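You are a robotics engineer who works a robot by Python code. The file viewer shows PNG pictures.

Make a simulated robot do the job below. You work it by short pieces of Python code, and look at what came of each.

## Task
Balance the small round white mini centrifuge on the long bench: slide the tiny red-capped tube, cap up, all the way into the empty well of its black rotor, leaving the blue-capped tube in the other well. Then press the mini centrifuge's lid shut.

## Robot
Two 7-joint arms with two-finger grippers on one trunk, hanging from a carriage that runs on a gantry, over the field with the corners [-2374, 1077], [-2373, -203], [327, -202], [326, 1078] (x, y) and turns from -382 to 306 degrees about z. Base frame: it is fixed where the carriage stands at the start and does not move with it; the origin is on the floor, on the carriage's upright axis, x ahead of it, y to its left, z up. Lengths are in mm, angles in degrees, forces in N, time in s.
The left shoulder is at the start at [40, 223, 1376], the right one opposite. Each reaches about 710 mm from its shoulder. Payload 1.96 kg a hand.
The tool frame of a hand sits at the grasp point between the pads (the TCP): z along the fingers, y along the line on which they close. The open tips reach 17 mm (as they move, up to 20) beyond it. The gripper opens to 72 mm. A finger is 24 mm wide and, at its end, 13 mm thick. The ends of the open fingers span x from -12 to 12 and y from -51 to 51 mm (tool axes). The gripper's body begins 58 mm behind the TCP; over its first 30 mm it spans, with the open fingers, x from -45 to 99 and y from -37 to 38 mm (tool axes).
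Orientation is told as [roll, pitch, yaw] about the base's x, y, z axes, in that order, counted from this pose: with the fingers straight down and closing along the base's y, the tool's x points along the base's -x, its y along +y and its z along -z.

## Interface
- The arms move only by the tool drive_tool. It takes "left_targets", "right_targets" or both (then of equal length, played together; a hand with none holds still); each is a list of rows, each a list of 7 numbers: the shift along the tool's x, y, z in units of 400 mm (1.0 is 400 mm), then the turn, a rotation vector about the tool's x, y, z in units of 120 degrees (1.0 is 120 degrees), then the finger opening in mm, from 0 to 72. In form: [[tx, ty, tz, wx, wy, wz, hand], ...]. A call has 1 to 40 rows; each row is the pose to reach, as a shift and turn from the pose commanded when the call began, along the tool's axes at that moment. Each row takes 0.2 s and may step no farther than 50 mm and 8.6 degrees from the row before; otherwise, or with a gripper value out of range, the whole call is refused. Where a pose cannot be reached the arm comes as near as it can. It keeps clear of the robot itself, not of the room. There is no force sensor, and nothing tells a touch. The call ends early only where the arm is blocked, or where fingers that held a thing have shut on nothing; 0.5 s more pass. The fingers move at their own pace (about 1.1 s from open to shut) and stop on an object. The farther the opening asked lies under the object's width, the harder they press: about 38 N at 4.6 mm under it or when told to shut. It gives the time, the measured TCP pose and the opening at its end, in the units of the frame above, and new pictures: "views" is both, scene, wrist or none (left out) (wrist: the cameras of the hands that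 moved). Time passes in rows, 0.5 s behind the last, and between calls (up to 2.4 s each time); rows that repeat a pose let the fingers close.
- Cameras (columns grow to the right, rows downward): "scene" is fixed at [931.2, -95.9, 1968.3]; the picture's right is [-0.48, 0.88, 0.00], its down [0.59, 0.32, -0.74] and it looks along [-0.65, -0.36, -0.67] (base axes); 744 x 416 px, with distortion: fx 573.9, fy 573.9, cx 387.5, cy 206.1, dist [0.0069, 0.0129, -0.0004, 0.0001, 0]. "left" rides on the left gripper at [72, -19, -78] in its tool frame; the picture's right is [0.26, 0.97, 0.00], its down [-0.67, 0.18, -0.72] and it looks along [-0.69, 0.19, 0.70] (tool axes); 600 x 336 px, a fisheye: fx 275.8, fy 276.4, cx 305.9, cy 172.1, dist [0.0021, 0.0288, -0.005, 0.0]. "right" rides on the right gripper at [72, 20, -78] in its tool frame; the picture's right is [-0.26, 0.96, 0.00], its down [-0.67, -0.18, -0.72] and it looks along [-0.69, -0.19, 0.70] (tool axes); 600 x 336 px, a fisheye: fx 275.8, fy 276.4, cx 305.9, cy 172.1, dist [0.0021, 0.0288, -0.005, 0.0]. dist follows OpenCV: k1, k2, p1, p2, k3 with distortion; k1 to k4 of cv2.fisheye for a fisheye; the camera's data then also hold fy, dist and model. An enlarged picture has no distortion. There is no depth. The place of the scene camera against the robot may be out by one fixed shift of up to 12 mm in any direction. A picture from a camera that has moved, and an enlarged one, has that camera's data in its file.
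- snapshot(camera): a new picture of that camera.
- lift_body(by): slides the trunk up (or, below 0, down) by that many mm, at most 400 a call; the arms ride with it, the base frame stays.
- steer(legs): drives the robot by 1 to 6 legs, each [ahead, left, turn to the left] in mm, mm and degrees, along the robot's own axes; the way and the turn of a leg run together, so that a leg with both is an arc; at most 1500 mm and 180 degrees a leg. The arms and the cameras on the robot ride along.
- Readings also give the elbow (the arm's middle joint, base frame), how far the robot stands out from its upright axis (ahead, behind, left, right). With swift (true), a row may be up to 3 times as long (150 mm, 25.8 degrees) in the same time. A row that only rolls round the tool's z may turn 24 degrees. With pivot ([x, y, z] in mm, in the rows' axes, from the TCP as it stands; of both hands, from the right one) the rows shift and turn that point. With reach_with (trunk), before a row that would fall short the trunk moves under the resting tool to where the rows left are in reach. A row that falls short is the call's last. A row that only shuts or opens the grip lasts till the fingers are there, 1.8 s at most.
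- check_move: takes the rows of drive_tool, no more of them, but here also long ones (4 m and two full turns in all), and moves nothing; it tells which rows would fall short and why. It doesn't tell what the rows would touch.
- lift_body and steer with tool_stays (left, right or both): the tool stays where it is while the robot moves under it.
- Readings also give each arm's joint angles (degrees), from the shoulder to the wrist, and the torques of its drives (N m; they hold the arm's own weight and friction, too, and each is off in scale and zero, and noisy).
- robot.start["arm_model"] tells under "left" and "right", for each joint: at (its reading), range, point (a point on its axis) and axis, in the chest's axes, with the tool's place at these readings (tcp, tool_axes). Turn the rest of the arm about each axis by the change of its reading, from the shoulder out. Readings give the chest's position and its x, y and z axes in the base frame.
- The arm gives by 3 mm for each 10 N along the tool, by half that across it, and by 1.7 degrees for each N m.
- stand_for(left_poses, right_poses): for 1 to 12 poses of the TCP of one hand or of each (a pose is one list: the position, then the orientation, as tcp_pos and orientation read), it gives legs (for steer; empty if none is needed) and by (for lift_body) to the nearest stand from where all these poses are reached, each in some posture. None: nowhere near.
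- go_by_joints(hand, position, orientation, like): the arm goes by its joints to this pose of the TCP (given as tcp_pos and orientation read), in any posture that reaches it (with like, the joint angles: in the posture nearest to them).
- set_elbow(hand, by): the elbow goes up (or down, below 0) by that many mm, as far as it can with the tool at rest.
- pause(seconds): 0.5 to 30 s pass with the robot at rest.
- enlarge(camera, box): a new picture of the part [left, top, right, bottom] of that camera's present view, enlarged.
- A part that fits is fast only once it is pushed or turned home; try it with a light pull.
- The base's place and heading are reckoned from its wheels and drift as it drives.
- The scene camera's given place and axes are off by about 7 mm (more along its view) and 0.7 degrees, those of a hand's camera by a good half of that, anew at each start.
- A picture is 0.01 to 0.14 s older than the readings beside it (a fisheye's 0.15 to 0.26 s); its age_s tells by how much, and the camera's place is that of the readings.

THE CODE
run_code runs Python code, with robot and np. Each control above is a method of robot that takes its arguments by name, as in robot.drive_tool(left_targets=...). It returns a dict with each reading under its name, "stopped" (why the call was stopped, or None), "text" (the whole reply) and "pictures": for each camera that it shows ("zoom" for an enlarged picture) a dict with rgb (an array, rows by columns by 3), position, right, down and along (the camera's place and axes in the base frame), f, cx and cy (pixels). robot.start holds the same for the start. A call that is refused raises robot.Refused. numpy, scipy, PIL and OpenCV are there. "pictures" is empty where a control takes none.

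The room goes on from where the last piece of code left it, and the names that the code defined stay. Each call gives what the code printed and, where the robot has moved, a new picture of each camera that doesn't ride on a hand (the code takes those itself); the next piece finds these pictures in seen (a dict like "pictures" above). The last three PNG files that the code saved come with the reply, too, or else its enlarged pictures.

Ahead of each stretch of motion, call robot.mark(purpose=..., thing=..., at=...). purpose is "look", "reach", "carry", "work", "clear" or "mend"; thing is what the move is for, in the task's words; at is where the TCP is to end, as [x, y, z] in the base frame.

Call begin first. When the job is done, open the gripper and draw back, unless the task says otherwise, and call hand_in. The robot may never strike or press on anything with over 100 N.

Request:
begin()

```text
The code runs in /workdir/runs/start0.
time_s: 0.0
left_tcp_pos: [310.7, -2.9, 1437.1]
left_orientation: [0.1, -0.1, -0.1]
left_width: 71.9
left_joint angles: [162.8, -8.7, 56.9, 78.2, 63.6, -79.1, -6.4]
left_joint torques: [8.06, 5.34, 0.56, -3.93, 0.03, 0.0, -0.02]
left_elbow: [127.9, 161.7, 1613.5]
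right_tcp_pos: [316.4, -376.8, 1369.5]
right_orientation: [0.0, 0.0, 0.0]
right_width: 71.9
right_joint angles: [159.2, -9.8, -55.9, 104.6, -52.0, -60.9, -5.0]
right_joint torques: [6.58, -4.23, -3.18, -5.66, -0.02, -0.08, -0.15]
right_elbow: [147.3, -201.8, 1613.4]
trunk travel left (down, up): [-699.0, 141.0]
robot x, y, heading: [1.0, 1.0, -0.2]
stands out: [361.0, 94.0, 281.0, 429.0]
chest position: [-0.5, 0.3, 1375.2]
chest axes: [[1.0, 0.0, 0.0], [0.0, 1.0, 0.0], [0.0, 0.0, 1.0]]
at 0 s; pictures: scene
```

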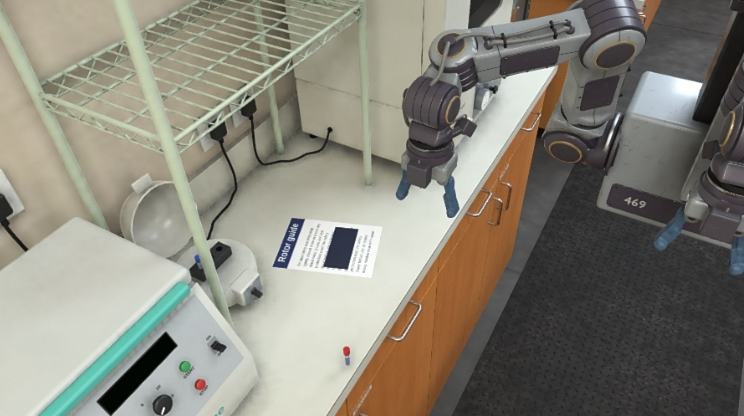

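```python
from PIL import Image
import json
s=robot.start
print(s.keys())
for k,v in s.items():
    if k not in('pictures','text'): print(k,v)
for k,v in s['pictures'].items():
    print(k,{a:b for a,b in v.items() if a!='rgb'})
def save(p,name): Image.fromarray(p['rgb']).save(name)
z1=robot.enlarge(camera='scene',box=[110,165,290,320])['pictures']['zoom']; save(z1,'z1.png')
z2=robot.enlarge(camera='scene',box=[305,325,390,385])['pictures']['zoom']; save(z2,'z2.png')
z3=robot.enlarge(camera='scene',box=[265,205,395,290])['pictures']['zoom']; save(z3,'z3.png')
print({a:b for a,b in z1.items() if a!='rgb'},z1['rgb'].shape)
```

```text
dict_keys(['stopped', 'text', 'time_s', 'left_tcp_pos', 'left_orientation', 'left_width', 'left_joint angles', 'left_joint torques', 'left_elbow', 'right_tcp_pos', 'right_orientation', 'right_width', 'right_joint angles', 'right_joint torques', 'right_elbow', 'trunk travel left (down, up)', 'robot x, y, heading', 'stands out', 'chest position', 'chest axes', 'pictures', 'arm_model'])
stopped None
time_s 0.0
left_tcp_pos [310.7, -2.9, 1437.1]
left_orientation [0.1, -0.1, -0.1]
left_width 71.9
left_joint angles [162.8, -8.7, 56.9, 78.2, 63.6, -79.1, -6.4]
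left_joint torques [8.06, 5.34, 0.56, -3.93, 0.03, 0.0, -0.02]
left_elbow [127.9, 161.7, 1613.5]
right_tcp_pos [316.4, -376.8, 1369.5]
right_orientation [0.0, 0.0, 0.0]
right_width 71.9
right_joint angles [159.2, -9.8, -55.9, 104.6, -52.0, -60.9, -5.0]
right_joint torques [6.58, -4.23, -3.18, -5.66, -0.02, -0.08, -0.15]
right_elbow [147.3, -201.8, 1613.4]
trunk travel left (down, up) [-699.0, 141.0]
robot x, y, heading [1.0, 1.0, -0.2]
stands out [361.0, 94.0, 281.0, 429.0]
chest position [-0.5, 0.3, 1375.2]
chest axes [[1.0, 0.0, 0.0], [0.0, 1.0, 0.0], [0.0, 0.0, 1.0]]
arm_model {'left': {'at': [162.79, -8.67, 56.9, 78.25, 63.61, -79.12, -6.41], 'range': [[-66.0, 170.0], [-23.0, 147.0], [-147.0, 147.0], [2.0, 144.0], [-84.0, 84.0], [-115.0, 115.0], [-172.0, 172.0]], 'point': [[40.0, 157.9, 0.0], [40.0, 222.7, 0.0], [62.9, 210.9, 73.8], [129.7, 160.4, 238.3], [243.8, -10.7, 248.4], [311.5, -3.1, 235.3], [311.5, -3.1, 180.3]], 'axis': [[0.0, -1.0, 0.0], [-0.9552, 0.0, 0.2959], [-0.2925, 0.1508, -0.9443], [0.8245, 0.5399, -0.1692], [0.1877, 0.021, 0.982], [0.1116, -0.9937, 0.0], [0.0001, 0.0, 1.0]], 'slides': [False, False, False, False, False, False, False], 'tcp': [311.5, -3.1, 62.3], 'tool_axes': [[-1.0, -0.0001, 0.0001], [-0.0001, 1.0, 0.0], [-0.0001, 0.0, -1.0]]}, 'right': {'at': [159.18, -9.77, -55.87, 104.65, -51.97, -60.92, -5.04], 'range': [[-66.0, 170.0], [-23.0, 147.0], [-147.0, 147.0], [2.0, 144.0], [-84.0, 84.0], [-115.0, 115.0], [-172.0, 172.0]], 'point': [[40.0, -157.9, 0.0], [40.0, -222.7, 0.0], [67.4, -209.4, 72.0], [147.2, -201.1, 238.2], [256.0, -372.0, 201.4], [316.4, -377.4, 167.7], [316.4, -377.4, 112.7]], 'axis': [[0.0, -1.0, 0.0], [0.9347, 0.0, -0.3555], [0.3503, 0.1696, 0.9211], [0.7398, 0.553, -0.3832], [-0.4842, 0.0422, -0.8739], [-0.0879, -0.9961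, 0.0006], [-0.0001, -0.0006, -1.0]], 'slides': [False, False, False, False, False, False, False], 'tcp': [316.4, -377.5, -5.3], 'tool_axes': [[-1.0, 0.0001, 0.0001], [0.0001, 1.0, -0.0006], [-0.0001, -0.0006, -1.0]]}}
scene {'position': array([ 931.2,  -95.9, 1968.3]), 'right': array([-0.4816,  0.8764,  0.    ]), 'down': array([ 0.5913,  0.3249, -0.7381]), 'along': array([-0.6469, -0.3555, -0.6747]), 'f': 573.9, 'cx': 387.5, 'cy': 206.1, 'fy': 573.9, 'dist': array([ 0.0069,  0.0129, -0.0004,  0.0001,  0.    ]), 'model': 'radial', 'age_s': 0.133}
right {'position': array([ 244.8, -358. , 1448.3]), 'right': array([ 0.2629,  0.9648, -0.0018]), 'down': array([ 0.6739, -0.1823,  0.716 ]), 'along': array([ 0.6905, -0.1895, -0.6981]), 'f': 275.8, 'cx': 305.9, 'cy': 172.1, 'fy': 276.4, 'dist': array([ 0.0021,  0.0288, -0.005 ,  0.    ]), 'model': 'fisheye', 'age_s': 0.237}
left {'position': array([ 239.8,  -23.1, 1517. ]), 'right': array([-2.614e-01,  9.653e-01,  9.000e-04]), 'down': array([0.6752, 0.1822, 0.7147]), 'along': array([ 0.6897,  0.1874, -0.6994]), 'f': 275.8, 'cx': 305.9, 'cy': 172.1, 'fy': 276.4, 'dist': array([ 0.0021,  0.0288, -0.005 ,  0.    ]), 'model': 'fisheye', 'age_s': 0.227}
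{'position': array([ 931.2,  -95.9, 1968.3]), 'right': array([-0.4816,  0.8764,  0.    ]), 'down': array([ 0.5913,  0.3249, -0.7381]), 'along': array([-0.6469, -0.3555, -0.6747]), 'f': 1543.7, 'cx': 875.5, 'cy': 110.5, 'age_s': 0.133} (417, 744, 3)
at 0 s; pictures: z1.png, z2.png, z3.png
```

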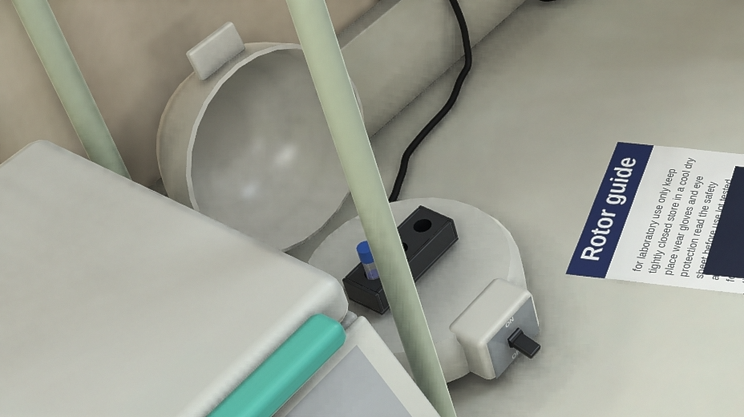

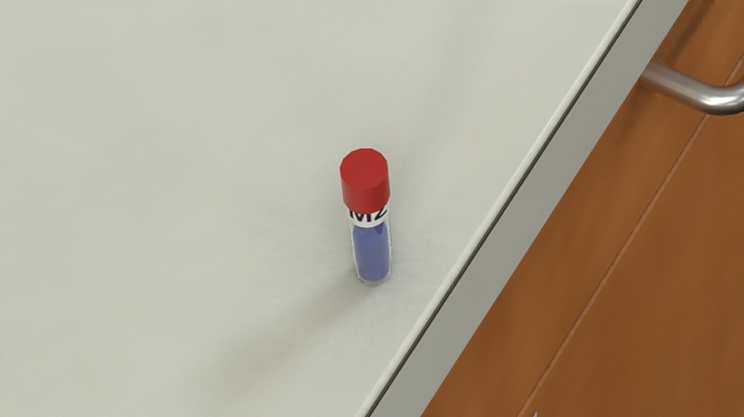

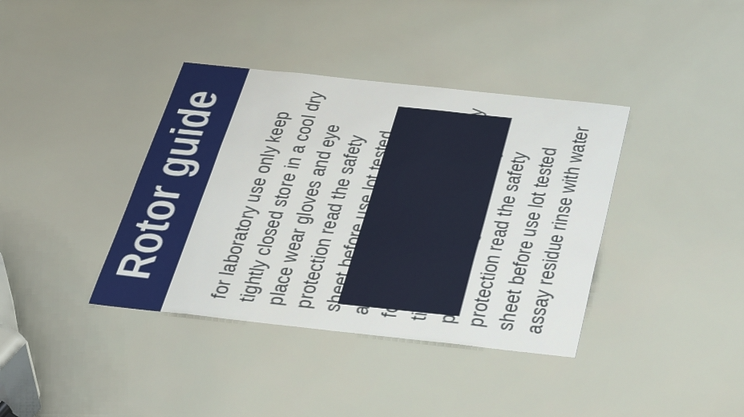

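```python
R0=robot.snapshot(camera='right')['pictures']['right']; save(R0,'r0.png')
L0=robot.snapshot(camera='left')['pictures']['left']; save(L0,'l0.png')
S0=robot.snapshot(camera='scene')['pictures']['scene']
Image.fromarray(S0['rgb']).resize((1488,832),Image.LANCZOS).save('s0.png')
```

```text
at 0 s; pictures: r0.png, l0.png, s0.png
```

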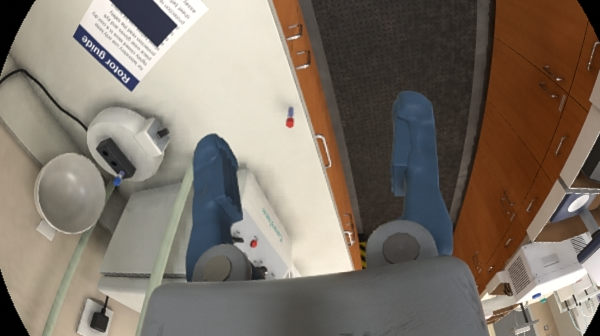

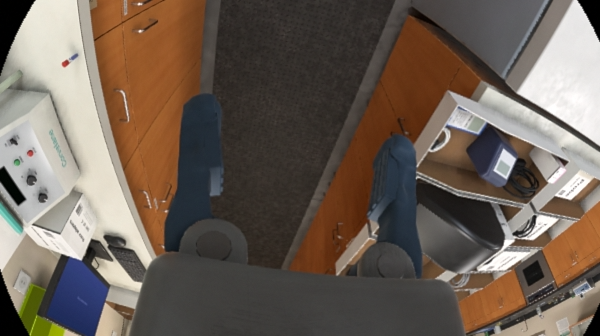

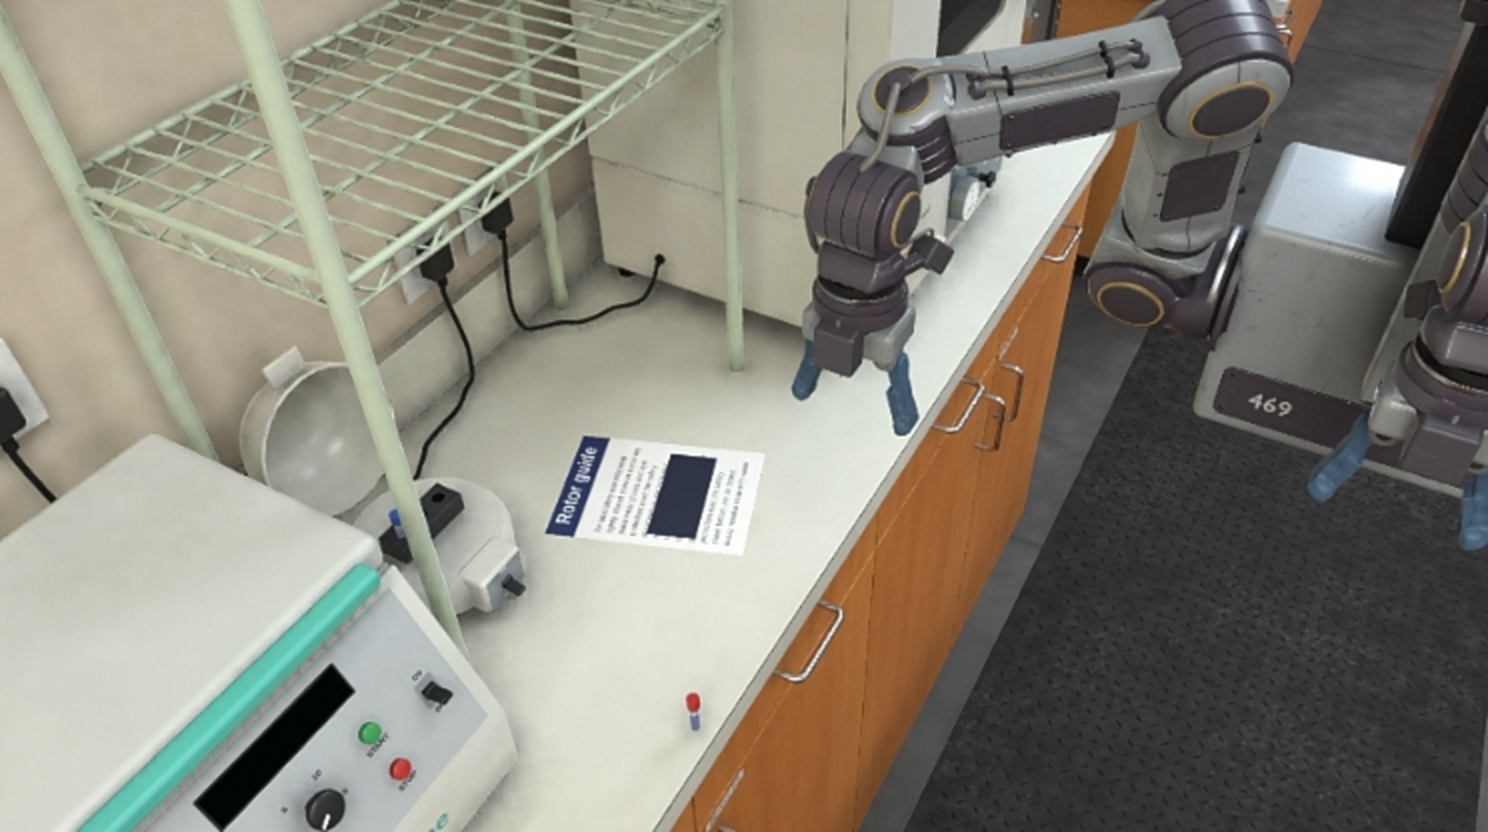

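```python
import cv2
from scipy.spatial.transform import Rotation as Rot
def ray(p,u,v):
    if 'model' in p and p['model']=='fisheye':
        K=np.array([[p['f'],0,p['cx']],[0,p['fy'],p['cy']],[0,0,1]])
        x,y=cv2.fisheye.undistortPoints(np.array([[[u,v]]],float),K,np.array(p['dist'],float))[0,0]
    elif 'model' in p:
        K=np.array([[p['f'],0,p['cx']],[0,p['fy'],p['cy']],[0,0,1]])
        x,y=cv2.undistortPoints(np.array([[[u,v]]],float),K,np.array(p['dist'],float))[0,0]
    else:
        x=(u-p['cx'])/p['f']; y=(v-p['cy'])/p.get('fy',p['f'])
    d=x*np.array(p['right'])+y*np.array(p['down'])+np.array(p['along'])
    return np.array(p['position'],float), d/np.linalg.norm(d)
def proj(p,X):
    X=np.atleast_2d(np.array(X,float))-p['position']
    c=np.stack([X@p['right'],X@p['down'],X@p['along']],1)
    if p.get('model')=='fisheye':
        r=np.hypot(c[:,0],c[:,1]); th=np.arctan2(r,c[:,2]); k=p['dist']
        td=th*(1+k[0]*th**2+k[1]*th**4+k[2]*th**6+k[3]*th**8)
        return np.stack([p['cx']+p['f']*td*c[:,0]/r,p['cy']+p['fy']*td*c[:,1]/r],1)
    if 'model' in p:
        K=np.array([[p['f'],0,p['cx']],[0,p['fy'],p['cy']],[0,0,1]])
        return cv2.projectPoints(c,np.zeros(3),np.zeros(3),K,np.array(p['dist'],float))[0][:,0]
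    return np.stack([p['cx']+p['f']*c[:,0]/c[:,2],p['cy']+p.get('fy',p['f'])*c[:,1]/c[:,2]],1)
def tri(*obs):
    A=np.zeros((3,3));b=np.zeros(3);rs=[]
    for p,u,v in obs:
        o,d=ray(p,u,v);M=np.eye(3)-np.outer(d,d);A+=M;b+=M@o;rs.append((o,M))
    X=np.linalg.solve(A,b)
    return X.round(1),[round(float(np.linalg.norm(M@(X-o))),1) for o,M in rs]
def onz(p,u,v,z):
    o,d=ray(p,u,v); return (o+d*(z-o[2])/d[2]).round(1)
def zoom(cam,box,name):
    z=robot.enlarge(camera=cam,box=box)['pictures']['zoom']; save(z,name); return z
rz1=zoom('right',[20,95,190,245],'rz1.png')
rz2=zoom('right',[260,97,320,137],'rz2.png')
lz2=zoom('left',[45,42,95,78],'lz2.png')
for z in (rz1,rz2,lz2): print({a:b for a,b in z.items() if a!='rgb'},z['rgb'].shape)
```

```text
{'position': array([ 244.8, -358. , 1448.3]), 'right': array([ 0.2629,  0.9648, -0.0018]), 'down': array([ 0.6739, -0.1823,  0.716 ]), 'along': array([ 0.6905, -0.1895, -0.6981]), 'f': 496.9, 'cx': 821.6, 'cy': 306.3, 'age_s': 0.237} (600, 600, 3)
{'position': array([ 244.8, -358. , 1448.3]), 'right': array([ 0.2629,  0.9648, -0.0018]), 'down': array([ 0.6739, -0.1823,  0.716 ]), 'along': array([ 0.6905, -0.1895, -0.6981]), 'f': 2238.3, 'cx': 434.2, 'cy': 757.3, 'age_s': 0.237} (600, 600, 3)
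{'position': array([ 239.8,  -23.1, 1517. ]), 'right': array([-2.614e-01,  9.653e-01,  9.000e-04]), 'down': array([0.6752, 0.1822, 0.7147]), 'along': array([ 0.6897,  0.1874, -0.6994]), 'f': 1222.6, 'cx': 1811.6, 'cy': 1020.3, 'age_s': 0.227} (600, 600, 3)
at 0 s; pictures: rz1.png, rz2.png, lz2.png
```

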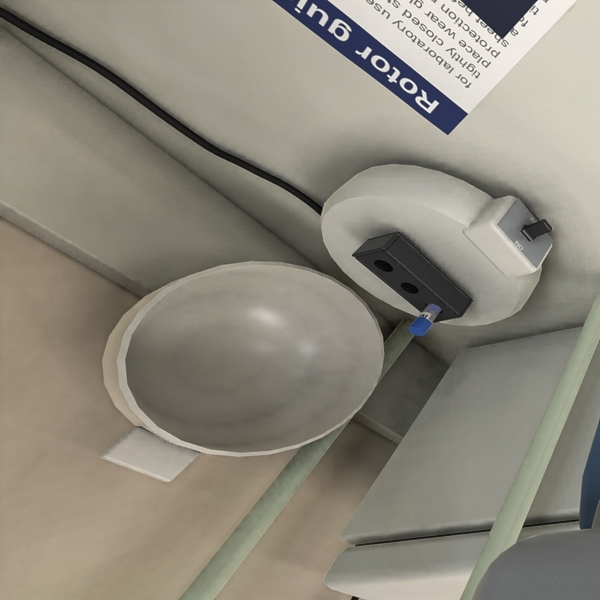

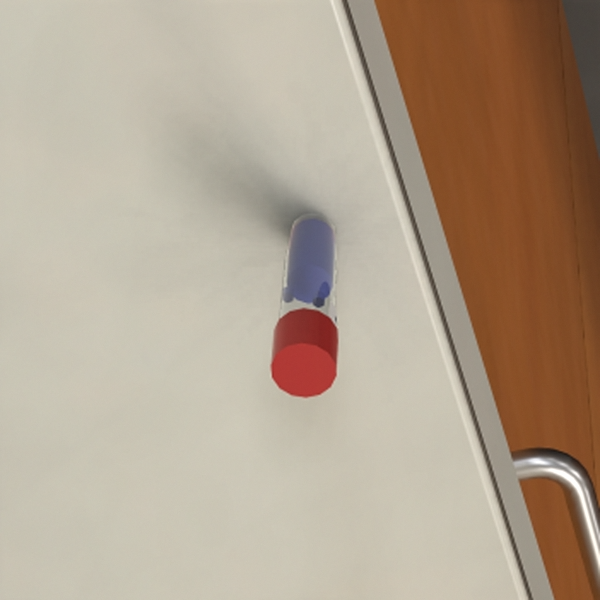

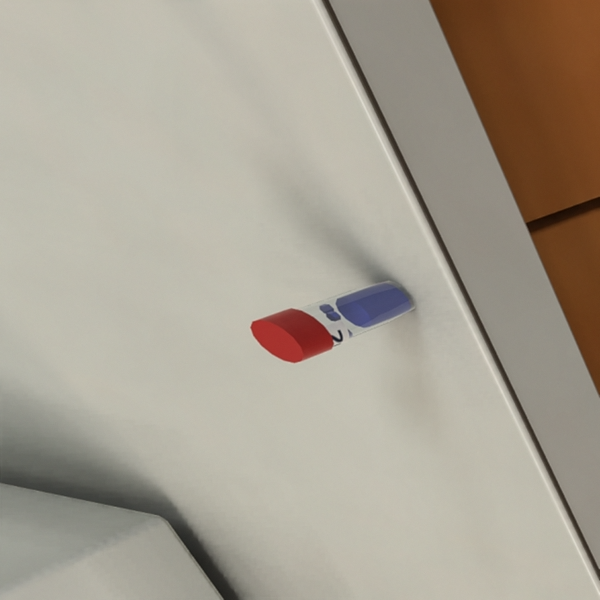

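```python
print('cap top',tri((z2,364,168),(rz2,304,370),(lz2,276,340)))
print('cap top',tri((z2,364,168),(rz2,304,370)),tri((rz2,304,370),(lz2,276,340)))
print('tube bottom',tri((z2,373,270),(rz2,313,232),(lz2,398,296)))
print('empty well',tri((z1,423,225),(rz1,384,266)))
print('blue cap',tri((z1,363,246),(rz1,419,330)))
print('tab corner',tri((z1,231,21),(rz1,102,458)),tri((z1,187,52),(rz1,167,482)))
print('switch tip',tri((z1,535,350),(rz1,547,225)))
print('paper',tri((z1,566,274),(rz1,449,134)))
print('rotor corners',tri((z1,421,205),(rz1,353,255)),tri((z1,454,220),(rz1,386,247)))
```

```text
cap top (array([ 471.2, -436.7, 1115.9]), [6.0, 7.8, 3.9])
cap top (array([ 468.9, -437.9, 1115.5]), [6.6, 6.6]) (array([ 481.7, -448.6, 1101.5]), [1.0, 1.0])
tube bottom (array([ 471.4, -436.7, 1070.6]), [6.4, 8.0, 3.9])
empty well (array([ 407.1, -764.3, 1144.8]), [3.5, 3.5])
blue cap (array([ 459.1, -766.9, 1169. ]), [2.5, 2.5])
tab corner (array([ 414. , -892.5, 1290.9]), [2.4, 2.4]) (array([ 451.7, -895.4, 1289.9]), [2.7, 2.7])
switch tip (array([ 432.5, -652.3, 1095.5]), [4.5, 4.5])
paper (array([ 348.3, -691.7, 1071.9]), [3.6, 3.6])
rotor corners (array([ 391.9, -779.3, 1144.2]), [3.2, 3.2]) (array([ 392.3, -747.6, 1144.2]), [3.0, 3.0])
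at 0 s; pictures: none, as the robot has not moved
```

```python
zb=1069
print('far front post foot',onz(S0,737/2,368/2,zb))
print('far back post foot',onz(S0,561/2,303/2,zb))
print('bench edge',onz(S0,660/2,820/2,zb),onz(S0,900/2,452/2,zb),onz(S0,1100/2,150/2,zb))
def onplane(p,u,v,ax,val):
    o,d=ray(p,u,v); return (o+d*(val-o[ax])/d[ax]).round(1)
pf=onz(S0,737/2,368/2,zb)
for uv in [(724,22),(724,5),(337,282),(337,305),(460,640),(243,5)]:
    print(uv,onplane(S0,uv[0]/2,uv[1]/2,1,pf[1]))
pb=onz(S0,561/2,303/2,zb)
for uv in [(75,190),(203,455),(0,30)]:
    print(uv,onplane(S0,uv[0]/2,uv[1]/2,1,pb[1]))
a=zoom('scene',[0,0,380,215],'a.png')
b=zoom('right',[0,130,260,336],'b.png')
c=zoom('scene',[380,120,490,225],'c.png')
```

```text
far front post foot [  21.5 -648.4 1069. ]
far back post foot [  18.7 -913.7 1069. ]
bench edge [ 558.  -410.7 1069. ] [  59.5 -415.4 1069. ] [-699.  -418.8 1069. ]
(724, 22) [  26.7 -648.4 1504. ]
(724, 5) [  25.7 -648.4 1520.2]
(337, 282) [ 527.8 -648.4 1518.6]
(337, 305) [ 533.2 -648.4 1503.2]
(460, 640) [ 517.9 -648.4 1114.6]
(243, 5) [ 531.2 -648.4 1706.9]
(75, 190) [ 527.9 -913.7 1509.7]
(203, 455) [ 526.7 -913.7 1231.2]
(0, 30) [ 526.6 -913.7 1632.5]
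at 0 s; pictures: a.png, b.png, c.png
```

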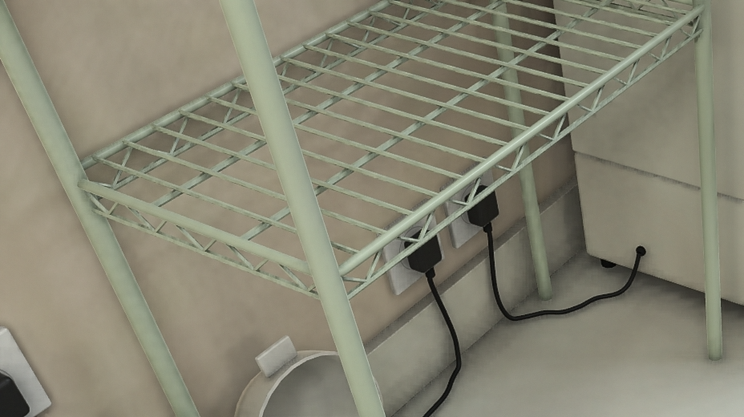

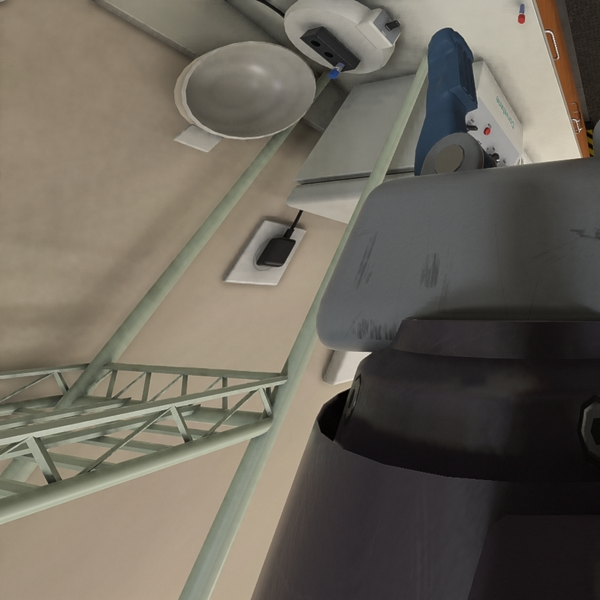

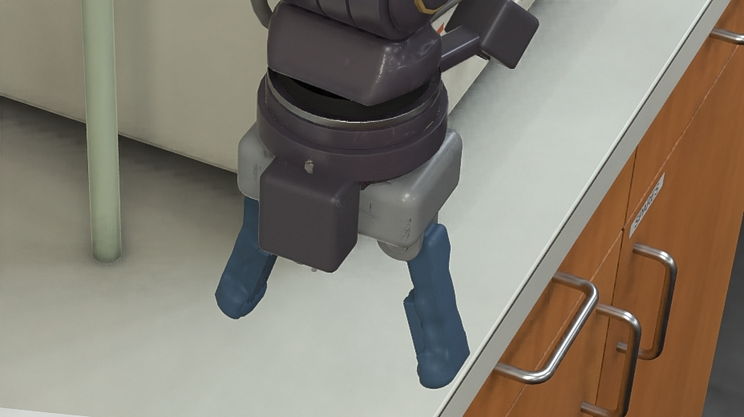

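```python
sl=zoom('scene',[110,168,220,265],'sl.png')
sr=zoom('scene',[180,235,270,310],'sr.png')
rr=zoom('right',[85,105,175,190],'rr.png')
print('big centrifuge corner',onz(S0,515/2,775/2,zb+10))
print('backsplash foot',onz(S0,430/2,410/2,zb),onz(S0,590/2,270/2,zb))
```

```text
big centrifuge corner [ 587.2 -537.9 1079. ]
backsplash foot [ 258.9 -923.1 1069. ] [ -59.4 -923.7 1069. ]
at 0 s; pictures: sl.png, sr.png, rr.png
```

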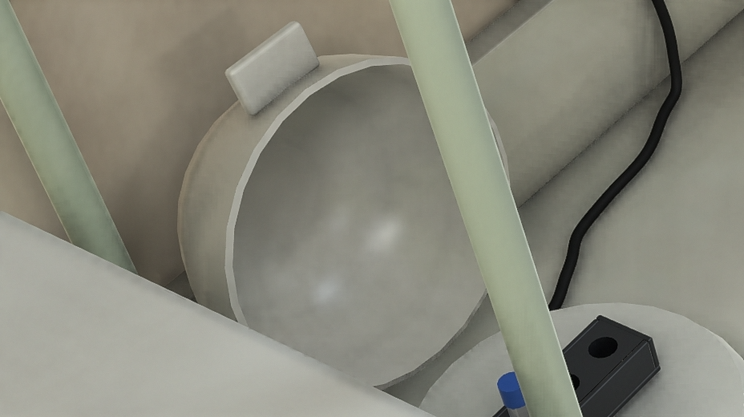

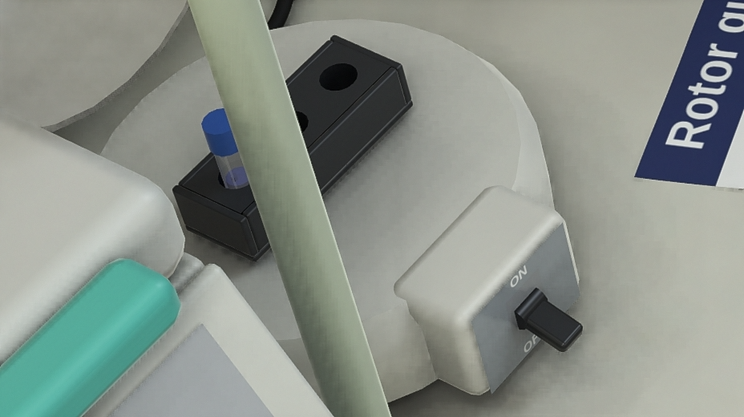

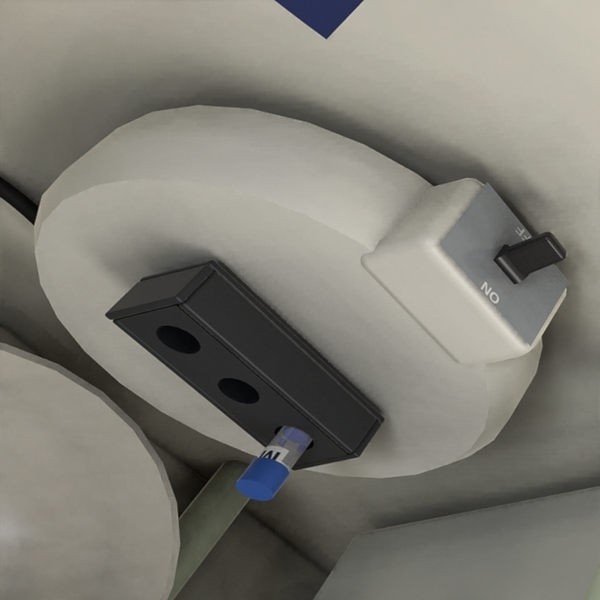

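```python
from scipy.optimize import least_squares
print('well',tri((sr,338,77),(rr,178,339)))
print('hub',onz(rr,237,390,1145),'blue hole',onz(rr,294,437,1145),'empty',onz(rr,178,339,1145))
print('well dia',np.linalg.norm(onz(sr,319,80,1145)-onz(sr,357,74,1145)),np.linalg.norm(onz(rr,158,330,1145)-onz(rr,198,349,1145)))
print('cap dia',np.linalg.norm(onz(z2,340.5,168,1114)-onz(z2,388,168,1114)),np.linalg.norm(onz(rz2,271.5,370,1114)-onz(rz2,337,370,1114)))
print('tube dia',np.linalg.norm(onz(z2,351,240,1083)-onz(z2,392,240,1083)),np.linalg.norm(onz(rz2,283,280,1088)-onz(rz2,337,280,1088)))
def fitcircle(obs,c0,n0,r0):
    def res(x):
        c=x[:3];n=Rot.from_rotvec([x[3],0,x[4]]).apply(n0);out=[]
        for p,pts in obs:
            for u,v in pts:
                o,d=ray(p,u,v);X=o+d*((c-o)@n)/(d@n);out.append(np.linalg.norm(X-c)-x[5])
        return out
    r=least_squares(res,list(c0)+[0,0,r0]);x=r.x
    return x[:3].round(1),Rot.from_rotvec([x[3],0,x[4]]).apply(n0).round(3),round(x[5],1),np.std(r.fun).round(2)
print(fitcircle([(sl,[(372,59),(333,72),(295,97),(262,137),(237,187),(226,240),(228,290),(380,388),(425,367),(468,325),(508,170)]),(rz1,[(118,360),(128,328),(160,293),(205,270),(255,262),(300,266),(345,285),(378,325),(383,365),(360,410),(320,440),(270,454),(220,455),(170,442),(130,408)])],[433,-865,1205],np.array([0,.96,.28]),75))
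AM=robot.start['arm_model']
def fk(q,side='right',chest=np.zeros(3),axes=np.eye(3)):
    m=AM[side];R=np.eye(3);t=np.zeros(3);P=[];A=[]
    for i in range(7):
        p=np.array(m['point'][i]);a=np.array(m['axis'][i]);a=a/np.linalg.norm(a)
        P.append(R@p+t);A.append(R@a)
        Ri=Rot.from_rotvec(a*np.radians(q[i]-m['at'][i])).as_matrix()
        t=t+R@(p-Ri@p);R=R@Ri
    C=np.array(axes).T
    return C@(R@np.array(m['tcp'])+t)+chest, C@R@np.array(m['tool_axes']).T, np.array(P)@C.T+chest, np.array(A)@C.T
B0=np.diag([-1.,1,-1])
def ori2R(o): return Rot.from_euler('xyz',o,degrees=True).as_matrix()@B0
def R2ori(R): return Rot.from_matrix(R@B0).as_euler('xyz',degrees=True)
def ik(p,R,q0,chest,axes=np.eye(3),elz=None,side='right'):
    rg=np.array(AM[side]['range'])
    def res(q):
        t,Rq,P,A=fk(q,side,chest,axes)
        r=list(t-p)+list(300*Rot.from_matrix(Rq@R.T).as_rotvec())+list(0.01*(q-q0))
        if elz is not None: r.append(0.05*(P[3][2]-elz))
        return r
    r=least_squares(res,np.clip(q0,rg[:,0]+1,rg[:,1]-1),bounds=(rg[:,0],rg[:,1]))
    return r.x,np.linalg.norm(r.fun[:6])
q0=np.array(robot.start['right_joint angles'])
np.set_printoptions(suppress=True,linewidth=170)
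for ch,tg in [((200,-65,1236),(475,-442,1118)),((200,-200,1236),(475,-442,1118)),((200,-200,1236),(407,-764,1205)),((200,-200,1236),(407,-764,1172)),((200,-200,1300),(407,-764,1205)),((200,-200,1376),(407,-764,1205))]:
    for elz in (None,1400):
        q,e=ik(np.array(tg),ori2R([0,0,0]),q0,np.array(ch,float),elz=elz)
        t,R,P,A=fk(q,'right',np.array(ch,float))
        print(ch,tg,q.round(0),round(e,1),'el',P[3].round(0),'j5',P[4].round(0))
```

```text
well (array([ 407.1, -765.4, 1143.9]), [3.7, 3.7])
hub [ 432.2 -770.5 1145. ] blue hole [ 457.9 -770.2 1145. ] empty [ 406.7 -769.8 1145. ]
well dia 13.104579352272202 12.218837915284722
cap dia 11.859595271340442 11.9104995697074
tube dia 10.38315944209663 10.261578825892231
(array([ 431.8, -857.9, 1200.2]), array([0.015, 0.981, 0.193]), np.float64(76.3), np.float64(2.56))
(200, -65, 1236) (475, -442, 1118) [148. -13. -59. 126. -44. -37. -23.] 0.0 el [ 390. -253. 1448.] j5 [ 437. -426. 1347.]
(200, -65, 1236) (475, -442, 1118) [132. -18. -77. 124. -67. -33. -18.] 0.0 el [ 436. -231. 1401.] j5 [ 439. -430. 1349.]
(200, -200, 1236) (475, -442, 1118) [169. -23. -24. 138. -32. -36.  -1.] 0.0 el [ 312. -331. 1471.] j5 [ 434. -441. 1347.]
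(200, -200, 1236) (475, -442, 1118) [169. -23. -24. 138. -32. -36.  -1.] 0.1 el [ 312. -331. 1471.] j5 [ 434. -441. 1347.]
(200, -200, 1236) (407, -764, 1205) [155.  18. -82.  89. -51. -60. -35.] 0.0 el [ 346. -528. 1451.] j5 [ 357. -730. 1412.]
(200, -200, 1236) (407, -764, 1205) [141.  22. -97.  79. -84. -48. -17.] 0.0 el [ 384. -545. 1418.] j5 [ 358. -749. 1424.]
(200, -200, 1236) (407, -764, 1172) [150.  18. -82.  93. -50. -54. -38.] 0.0 el [ 361. -531. 1442.] j5 [ 363. -730. 1386.]
(200, -200, 1236) (407, -764, 1172) [135.  22. -97.  85. -81. -42. -23.] 0.0 el [ 403. -544. 1402.] j5 [ 364. -746. 1397.]
(200, -200, 1300) (407, -764, 1205) [147.  20. -81.  96. -48. -48. -40.] 0.0 el [ 373. -537. 1495.] j5 [ 367. -731. 1424.]
(200, -200, 1300) (407, -764, 1205) [126.  23. -98.  87. -84. -33. -24.] 0.1 el [ 423. -549. 1439.] j5 [ 372. -748. 1436.]
(200, -200, 1376) (407, -764, 1205) [137.  25. -75.  99. -45. -36. -43.] 0.0 el [ 397. -558. 1536.] j5 [ 377. -736. 1434.]
(200, -200, 1376) (407, -764, 1205) [110.  25. -93.  90. -84. -18. -27.] 0.1 el [ 450. -558. 1455.] j5 [ 388. -754. 1444.]
at 0 s; pictures: none, as the robot has not moved
```

```python
from PIL import ImageDraw
print('lower wire at post',tri((a,345,297),(b,287,379)),'upper',tri((a,340,272),(b,270,426)))
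print('back post lower',tri((a,92,207),(b,103,366)))
w=zoom('scene',[390,0,700,175],'w.png')
ch=np.array(robot.start['chest position'])
t,R,P,A=fk(q0,'right',ch)
im=Image.fromarray(w['rgb']).resize((1488,834),Image.LANCZOS);d=ImageDraw.Draw(im)
for i in range(1,7):
    for k in range(-80,81,20):
        u,v=proj(w,P[i]+k*A[i])[0]*2; d.ellipse([u-3,v-3,u+3,v+3],fill='red' if k==0 else 'yellow')
im.save('w.png')
im=Image.fromarray(c['rgb']);d=ImageDraw.Draw(im)
T=np.array(robot.start['right_tcp_pos'])
for sy in(-1,1):
    for x in(-12,12):
        for y in (36,51):
            u,v=proj(c,T+B0@np.array([x,sy*y,17]))[0]; d.ellipse([u-2,v-2,u+2,v+2],fill='red')
im.save('c.png')
f0=zoom('right',[170,60,470,300],'f0.png')
```

```text
lower wire at post (array([ 517.6, -651.7, 1491.6]), [0.9, 0.9]) upper (array([ 517.8, -648.4, 1514.6]), [0.9, 0.9])
back post lower (array([ 524.9, -910.3, 1491.8]), [2.2, 2.2])
at 0 s; pictures: w.png, c.png, f0.png
```

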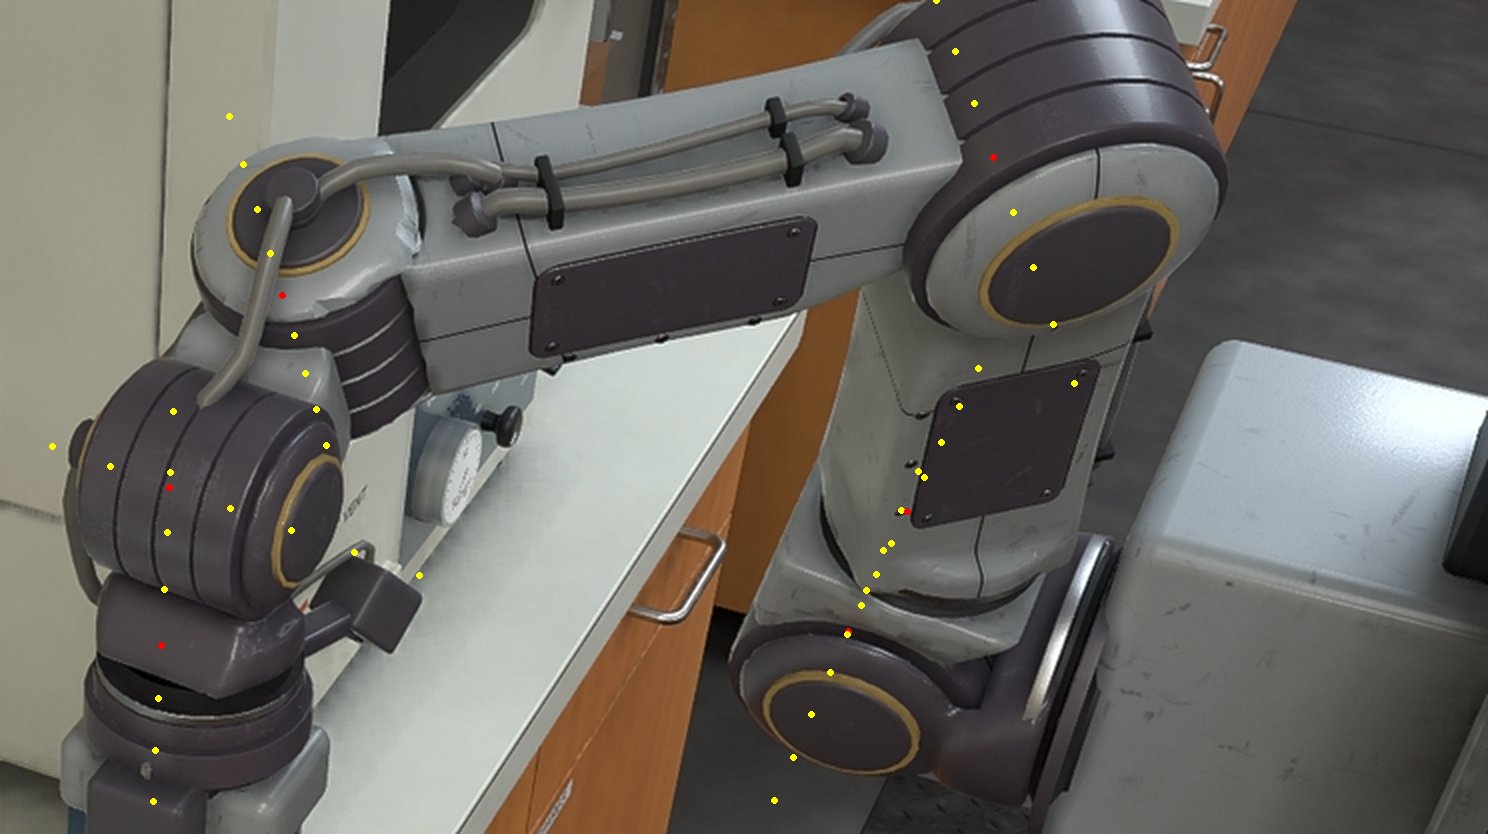

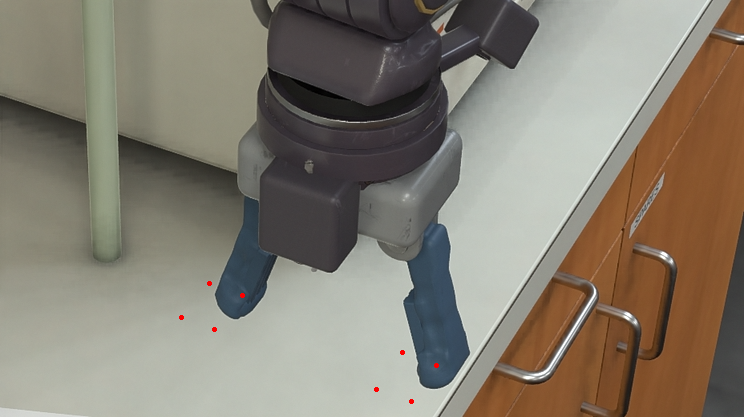

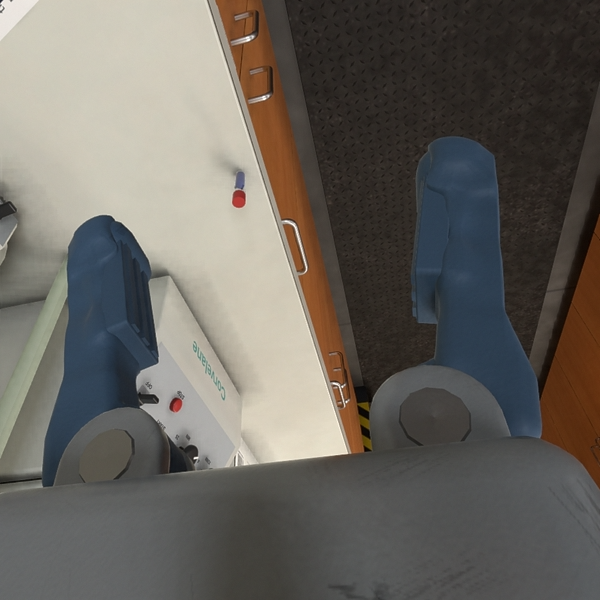

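```python
f1=zoom('right',[170,120,270,290],'f1.png')
f2=zoom('right',[350,80,470,280],'f2.png')
lh=zoom('scene',[640,180,744,285],'lh.png')
```

```text
at 0 s; pictures: f1.png, f2.png, lh.png
```

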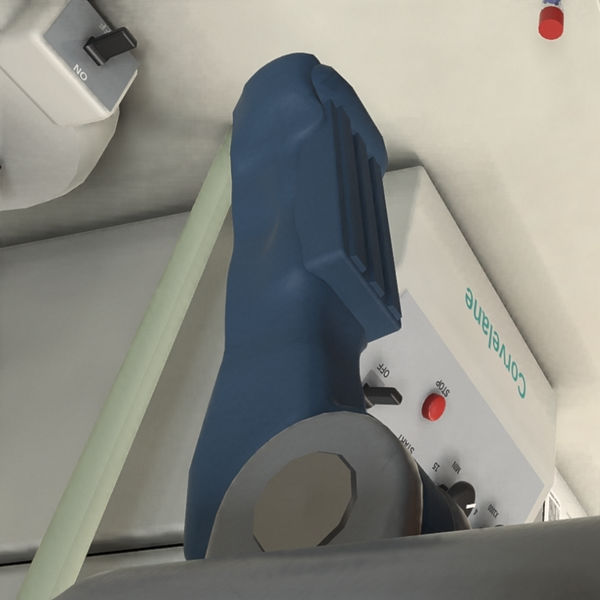

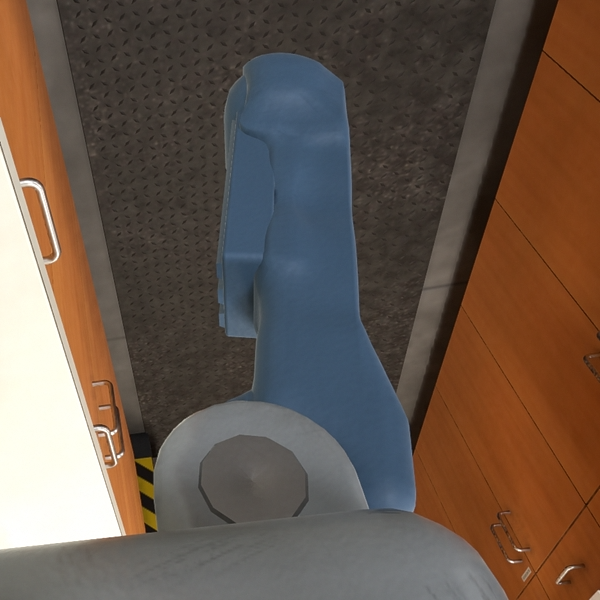

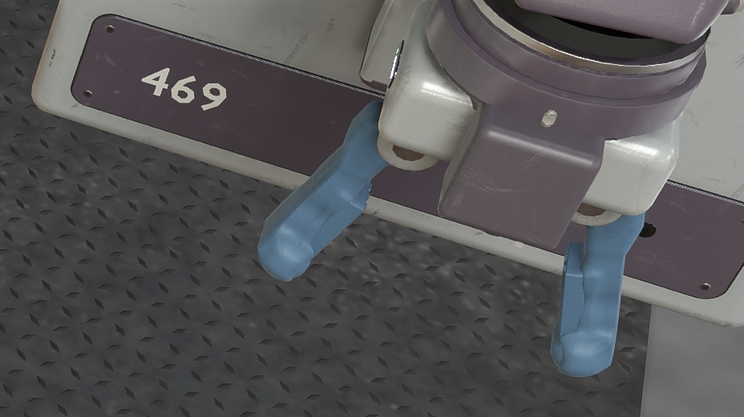

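```python
def corr(p,x):
    C=np.array([p['right'],p['down'],p['along']]).T
    C2=C@Rot.from_rotvec(np.radians(x[3:6])).as_matrix()
    q=dict(p);q['position']=np.array(p['position'])+C@x[:3];q['right'],q['down'],q['along']=C2.T
    return q
TR=np.array(robot.start['right_tcp_pos']);TL=np.array(robot.start['left_tcp_pos'])
OBS={'cap':[('s',z2,364,168),('r',rz2,304,370),('l',lz2,276,340)],
'bot':[('s',z2,373,270),('r',rz2,313,232),('l',lz2,398,296)],
'well':[('s',sr,338,77),('r',rr,178,339)],
'blue':[('s',sr,219,121),('r',rr,257,488)],
'tabL':[('s',sl,296,21),('r',rz1,102,458)],
'paper':[('s',sr,635,177),('r',rr,326,39)],
'rc1':[('s',sr,335,36),('r',rr,107,316)],
'rc2':[('s',sr,401,65),('r',rr,182,302)],
}
KNOWN=[('s',c,237,300,TR+B0@[0,-43,11],2),('s',c,441,365,TR+B0@[0,43,11],2),('s',lh,286,255,TL+B0@[0,-43,11],2),('s',lh,582,348,TL+B0@[0,43,11],2)]
def ba(OBS,KNOWN,extra=None):
    names=list(OBS);X0=[tri(*[o[1:4] for o in OBS[n]])[0] for n in names]
    def unpack(x): return {'s':x[:6],'r':x[6:12],'l':x[12:18]},{n:x[18+3*i:21+3*i] for i,n in enumerate(names)}
    def perp(p,u,v,X):
        o,d=ray(p,u,v);e=(X-o)-((X-o)@d)*d;return e,np.linalg.norm(X-o)
    def res(x):
        cams,pts=unpack(x);r=list(x[:3]/7)+list(x[3:6]/.5)+list(x[6:9]/2.5)+list(x[9:12]/.3)+list(x[12:15]/2.5)+list(x[15:18]/.3)
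        for n in names:
            for cam,p,u,v in OBS[n]:
                e,D=perp(corr(p,cams[cam]),u,v,pts[n]);r+=list(e/(0.4 if cam=='s' else 0.35+D*0.0012))
        for cam,p,u,v,X,sg in KNOWN:
            e,D=perp(corr(p,cams[cam]),u,v,X);r+=list(e/sg)
        if extra: r+=extra(cams,pts)
        return r
    r=least_squares(res,np.concatenate([np.zeros(18)]+X0))
    cams,pts=unpack(r.x);cov=np.linalg.inv(r.jac.T@r.jac);_,sd=unpack(np.sqrt(np.diag(cov)))
    print('cost',round(r.cost,1))
    for k in cams: print(k,cams[k].round(2))
    for k in pts: print(k,pts[k].round(1),sd[k].round(1))
    return cams,pts
CAM,PT=ba(OBS,KNOWN)
# hinge caps and pads in tool frame
def toolray(p,u,v,T,R):
    o,d=ray(p,u,v);return R.T@(o-T),R.T@d
for nm,p,u,v in [('hL',f1,304,504),('hR',f2,254,479),('padL top near',f1,343,250),('padL top far',f1,401,322),('padL low near',f1,327,100),('padL low far',f1,383,172)]:
    o,d=toolray(p,u,v,TR,B0);print(nm,[(o+d*(x-o[0])/d[0]).round(1) for x in(-11,11,15,18)])
```

```text
cost 4.8
s [-6.1  -2.95  5.34 -0.16 -0.32  0.27]
r [ 0.63  0.46 -0.39  0.05  0.14 -0.12]
l [-1.07 -0.78 -1.83  0.18 -0.31  0.04]
cap [ 472.8 -443.6 1113.4] [1.9 2.1 3.1]
bot [ 473.  -443.8 1067.6] [2.  2.2 3.4]
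well [ 411.1 -776.3 1139.5] [2.5 4.3 3.9]
blue [ 463.2 -776.  1166.5] [2.5 4.2 3.7]
tabL [ 418.5 -902.9 1289.2] [2.8 5.  3.4]
paper [ 351.5 -703.4 1065.9] [2.5 4.2 4.4]
rc1 [ 396.1 -790.8 1139.5] [2.6 4.5 4. ]
rc2 [ 397.1 -758.9 1141.2] [2.5 4.2 3.8]
hL [array([-11. , -38.4, -38. ]), array([ 11. , -23.2, -48.9]), array([ 15. , -20.4, -50.9]), array([ 18. , -18.3, -52.3])]
hR [array([-11. ,  28.4, -37.9]), array([ 11. ,  25.9, -48.8]), array([ 15. ,  25.4, -50.8]), array([ 18. ,  25.1, -52.3])]
padL top near [array([-11. , -42.4,  -0.2]), array([ 11. , -26.1, -21.2]), array([ 15. , -23.2, -25. ]), array([ 18. , -20.9, -27.8])]
padL top far [array([-11. , -30.7, -14.8]), array([ 11. , -17.5, -31.9]), array([ 15. , -15.1, -35. ]), array([ 18. , -13.3, -37.3])]
padL low near [array([-11. , -54.2,  36.6]), array([ 11. , -34.7,   5.9]), array([ 15. , -31.2,   0.3]), array([ 18. , -28.5,  -3.9])]
padL low far [array([-11. , -39. ,  14.8]), array([ 11. , -23.6, -10.2]), array([ 15. , -20.8, -14.7]), array([ 18. , -18.7, -18.1])]
at 0 s; pictures: none, as the robot has not moved
```

```python
cs=lambda p:corr(p,CAM['s']); cr=lambda p:corr(p,CAM['r'])
print('lid rim',fitcircle([(cs(sl),[(372,59),(333,72),(295,97),(262,137),(237,187),(226,240),(228,290),(380,388),(425,367),(468,325),(508,170)]),(cr(rz1),[(118,360),(128,328),(160,293),(205,270),(255,262),(300,266),(345,285),(378,325),(383,365),(360,410),(320,440),(270,454),(220,455),(170,442),(130,408)])],[433,-865,1205],np.array([0,.96,.28]),75))
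print('base top',fitcircle([(cs(sr),[(102,150),(135,103),(200,58),(300,24),(360,19),(430,30),(485,62),(513,105),(519,150),(300,335)]),(cr(rr),[(36,245),(55,205),(110,180),(190,182),(270,206),(340,240),(480,450),(440,472),(380,478),(150,403),(75,335),(45,292)])],[437,-776,1120],np.array([0,0,1.]),75))
print('rotor bottom',tri((cs(sr),412,103),(cr(rr),216,261)))
print('tab corners',tri((cs(sl),226,72),(cr(rz1),167,482)),tri((cs(sl),319,62),(cr(rz1),138,428)),tri((cs(sl),252,115),(cr(rz1),198,455)))
print('wall foot',onz(cs(S0),430/2,410/2,1067))
print('post',tri((cs(a),345,297),(cr(b),287,379)),tri((cs(a),92,207),(cr(b),103,366)))
print('outlet',tri((cs(a),51,400),(cr(b),223,282)))
for ch,tg in [((200,-65,1190),(473,-444,1116)),((170,-90,1190),(473,-444,1116)),((170,-90,1190),(473,-444,1200)),((170,-90,1190),(411,-500,1200)),((170,-200,1190),(411,-776,1197)),((200,-200,1190),(411,-776,1197)),((240,-200,1190),(411,-776,1197))]:
    for elz in (None,1380):
        q,e=ik(np.array(tg),ori2R([0,0,0]),q0,np.array(ch,float),elz=elz)
        t,R,P,A=fk(q,'right',np.array(ch,float))
        print(ch,tg,q.round(0),round(e,1),'el',P[3].round(0),'j5',P[4].round(0))
```

```text
lid rim (array([ 437.2, -870.7, 1196. ]), array([-0.005,  0.985,  0.172]), np.float64(77.8), np.float64(0.49))
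base top (array([ 437.9, -776.6, 1115.4]), array([-0.001, -0.032,  0.999]), np.float64(77.0), np.float64(0.7))
rotor bottom (array([ 396. , -759.8, 1119.1]), [0.7, 0.7])
tab corners (array([ 456.5, -905. , 1288.6]), [0.8, 0.8]) (array([ 418. , -898.1, 1267.8]), [0.4, 0.4]) (array([ 456.7, -898.3, 1267.9]), [1.3, 1.3])
wall foot [ 262.3 -937.1 1067. ]
post (array([ 523.5, -656.6, 1493.9]), [0.6, 0.6]) (array([ 529.5, -916. , 1493.7]), [0.7, 0.7])
outlet (array([ 613.7, -918.5, 1398.1]), [31.6, 31.6])
(200, -65, 1190) (473, -444, 1116) [153. -15. -62. 123. -46. -46. -21.] 0.0 el [ 367. -245. 1415.] j5 [ 426. -426. 1337.]
(200, -65, 1190) (473, -444, 1116) [140. -19. -78. 121. -67. -42. -16.] 0.0 el [ 410. -230. 1381.] j5 [ 428. -431. 1341.]
(170, -90, 1190) (473, -444, 1116) [153. -16. -55. 119. -48. -46. -12.] 0.0 el [ 340. -261. 1412.] j5 [ 424. -434. 1337.]
(170, -90, 1190) (473, -444, 1116) [141. -21. -70. 118. -67. -42.  -7.] 0.0 el [ 376. -243. 1381.] j5 [ 427. -439. 1341.]
(170, -90, 1190) (473, -444, 1200) [164. -14. -55. 108. -54. -63.  -2.] 0.0 el [ 298. -272. 1434.] j5 [ 411. -441. 1404.]
(170, -90, 1190) (473, -444, 1200) [148. -18. -76. 103. -84. -54.   9.] 0.0 el [ 352. -258. 1403.] j5 [ 417. -453. 1413.]
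(170, -90, 1190) (411, -500, 1200) [163. -13. -71. 113. -52. -63. -22.] 0.0 el [ 297. -282. 1435.] j5 [ 353. -477. 1404.]
(170, -90, 1190) (411, -500, 1200) [144. -12. -93. 109. -84. -55. -11.] 0.0 el [ 361. -284. 1403.] j5 [ 355. -489. 1413.]
(170, -200, 1190) (411, -776, 1197) [160.  23. -73.  73. -50. -73. -25.] 0.0 el [ 297. -549. 1402.] j5 [ 351. -748. 1390.]
(170, -200, 1190) (411, -776, 1197) [155.  29. -80.  62. -78. -69.  -3.] 0.0 el [ 307. -571. 1383.] j5 [ 346. -773. 1394.]
(200, -200, 1190) (411, -776, 1197) [161.  21. -80.  78. -52. -70. -29.] 0.0 el [ 322. -541. 1409.] j5 [ 354. -744. 1393.]
(200, -200, 1190) (411, -776, 1197) [153.  27. -90.  66. -84. -63.  -6.] 0.0 el [ 341. -564. 1387.] j5 [ 350. -769. 1402.]
(240, -200, 1190) (411, -776, 1197) [162.  19. -88.  84. -54. -68. -36.] 0.0 el [ 356. -533. 1415.] j5 [ 359. -738. 1396.]
(240, -200, 1190) (411, -776, 1197) [153.  24. -99.  74. -84. -59. -16.] 0.0 el [ 380. -555. 1393.] j5 [ 354. -759. 1406.]
at 0 s; pictures: none, as the robot has not moved
```

```python
def show(r):
    global ST
    ST=r
    for k in ('stopped','time_s','right_tcp_pos','right_orientation','right_width','right_joint angles','right_joint torques','right_elbow','robot x, y, heading','chest position'): print(k,r.get(k))
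robot.mark(purpose='reach',thing='red-capped tube',at=[473,-444,1116])
r=robot.steer(legs=[[157,-67,0]]);show(r)
r=robot.lift_body(by=-186);show(r)
R1=robot.snapshot(camera='right')['pictures']['right'];save(R1,'r1.png')
def zoomat(cam,p,X,hw,name,hh=None):
    u,v=proj(p,X)[0];hh=hh or (hw if cam!='scene' else hw*416/744)
    W,H=(744,416) if cam=='scene' else (600,336)
    return zoom(cam,[int(max(0,u-hw)),int(max(0,v-hh)),int(min(W,u+hw)),int(min(H,v+hh))],name)
t1=zoomat('right',R1,[473,-444,1092],45,'t1.png')
s1=zoomat('scene',cs(S0),[473,-444,1150],100,'s1.png')
```

```text
stopped None
time_s 1.6
right_tcp_pos [473.7, -446.0, 1369.0]
right_orientation [0.0, 0.0, 0.0]
right_width 71.9
right_joint angles [159.2, -9.8, -55.9, 104.6, -52.0, -60.9, -5.0]
right_joint torques [7.11, -4.89, -3.4, -5.46, 0.0, -0.04, -0.12]
right_elbow [305.6, -268.8, 1613.5]
robot x, y, heading [156.7, -68.5, -0.0]
chest position [157.8, -68.2, 1375.1]
stopped None
time_s 4.5
right_tcp_pos [473.9, -445.3, 1184.7]
right_orientation [0.0, 0.0, 0.0]
right_width 71.9
right_joint angles [159.2, -9.8, -55.9, 104.6, -52.0, -61.0, -5.0]
right_joint torques [6.27, -4.68, -3.55, -5.77, 0.03, -0.04, -0.16]
right_elbow [305.3, -269.6, 1431.1]
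robot x, y, heading [157.2, -68.7, -0.0]
chest position [158.4, -67.4, 1189.7]
at 5 s; pictures: scene, r1.png, t1.png, s1.png
```

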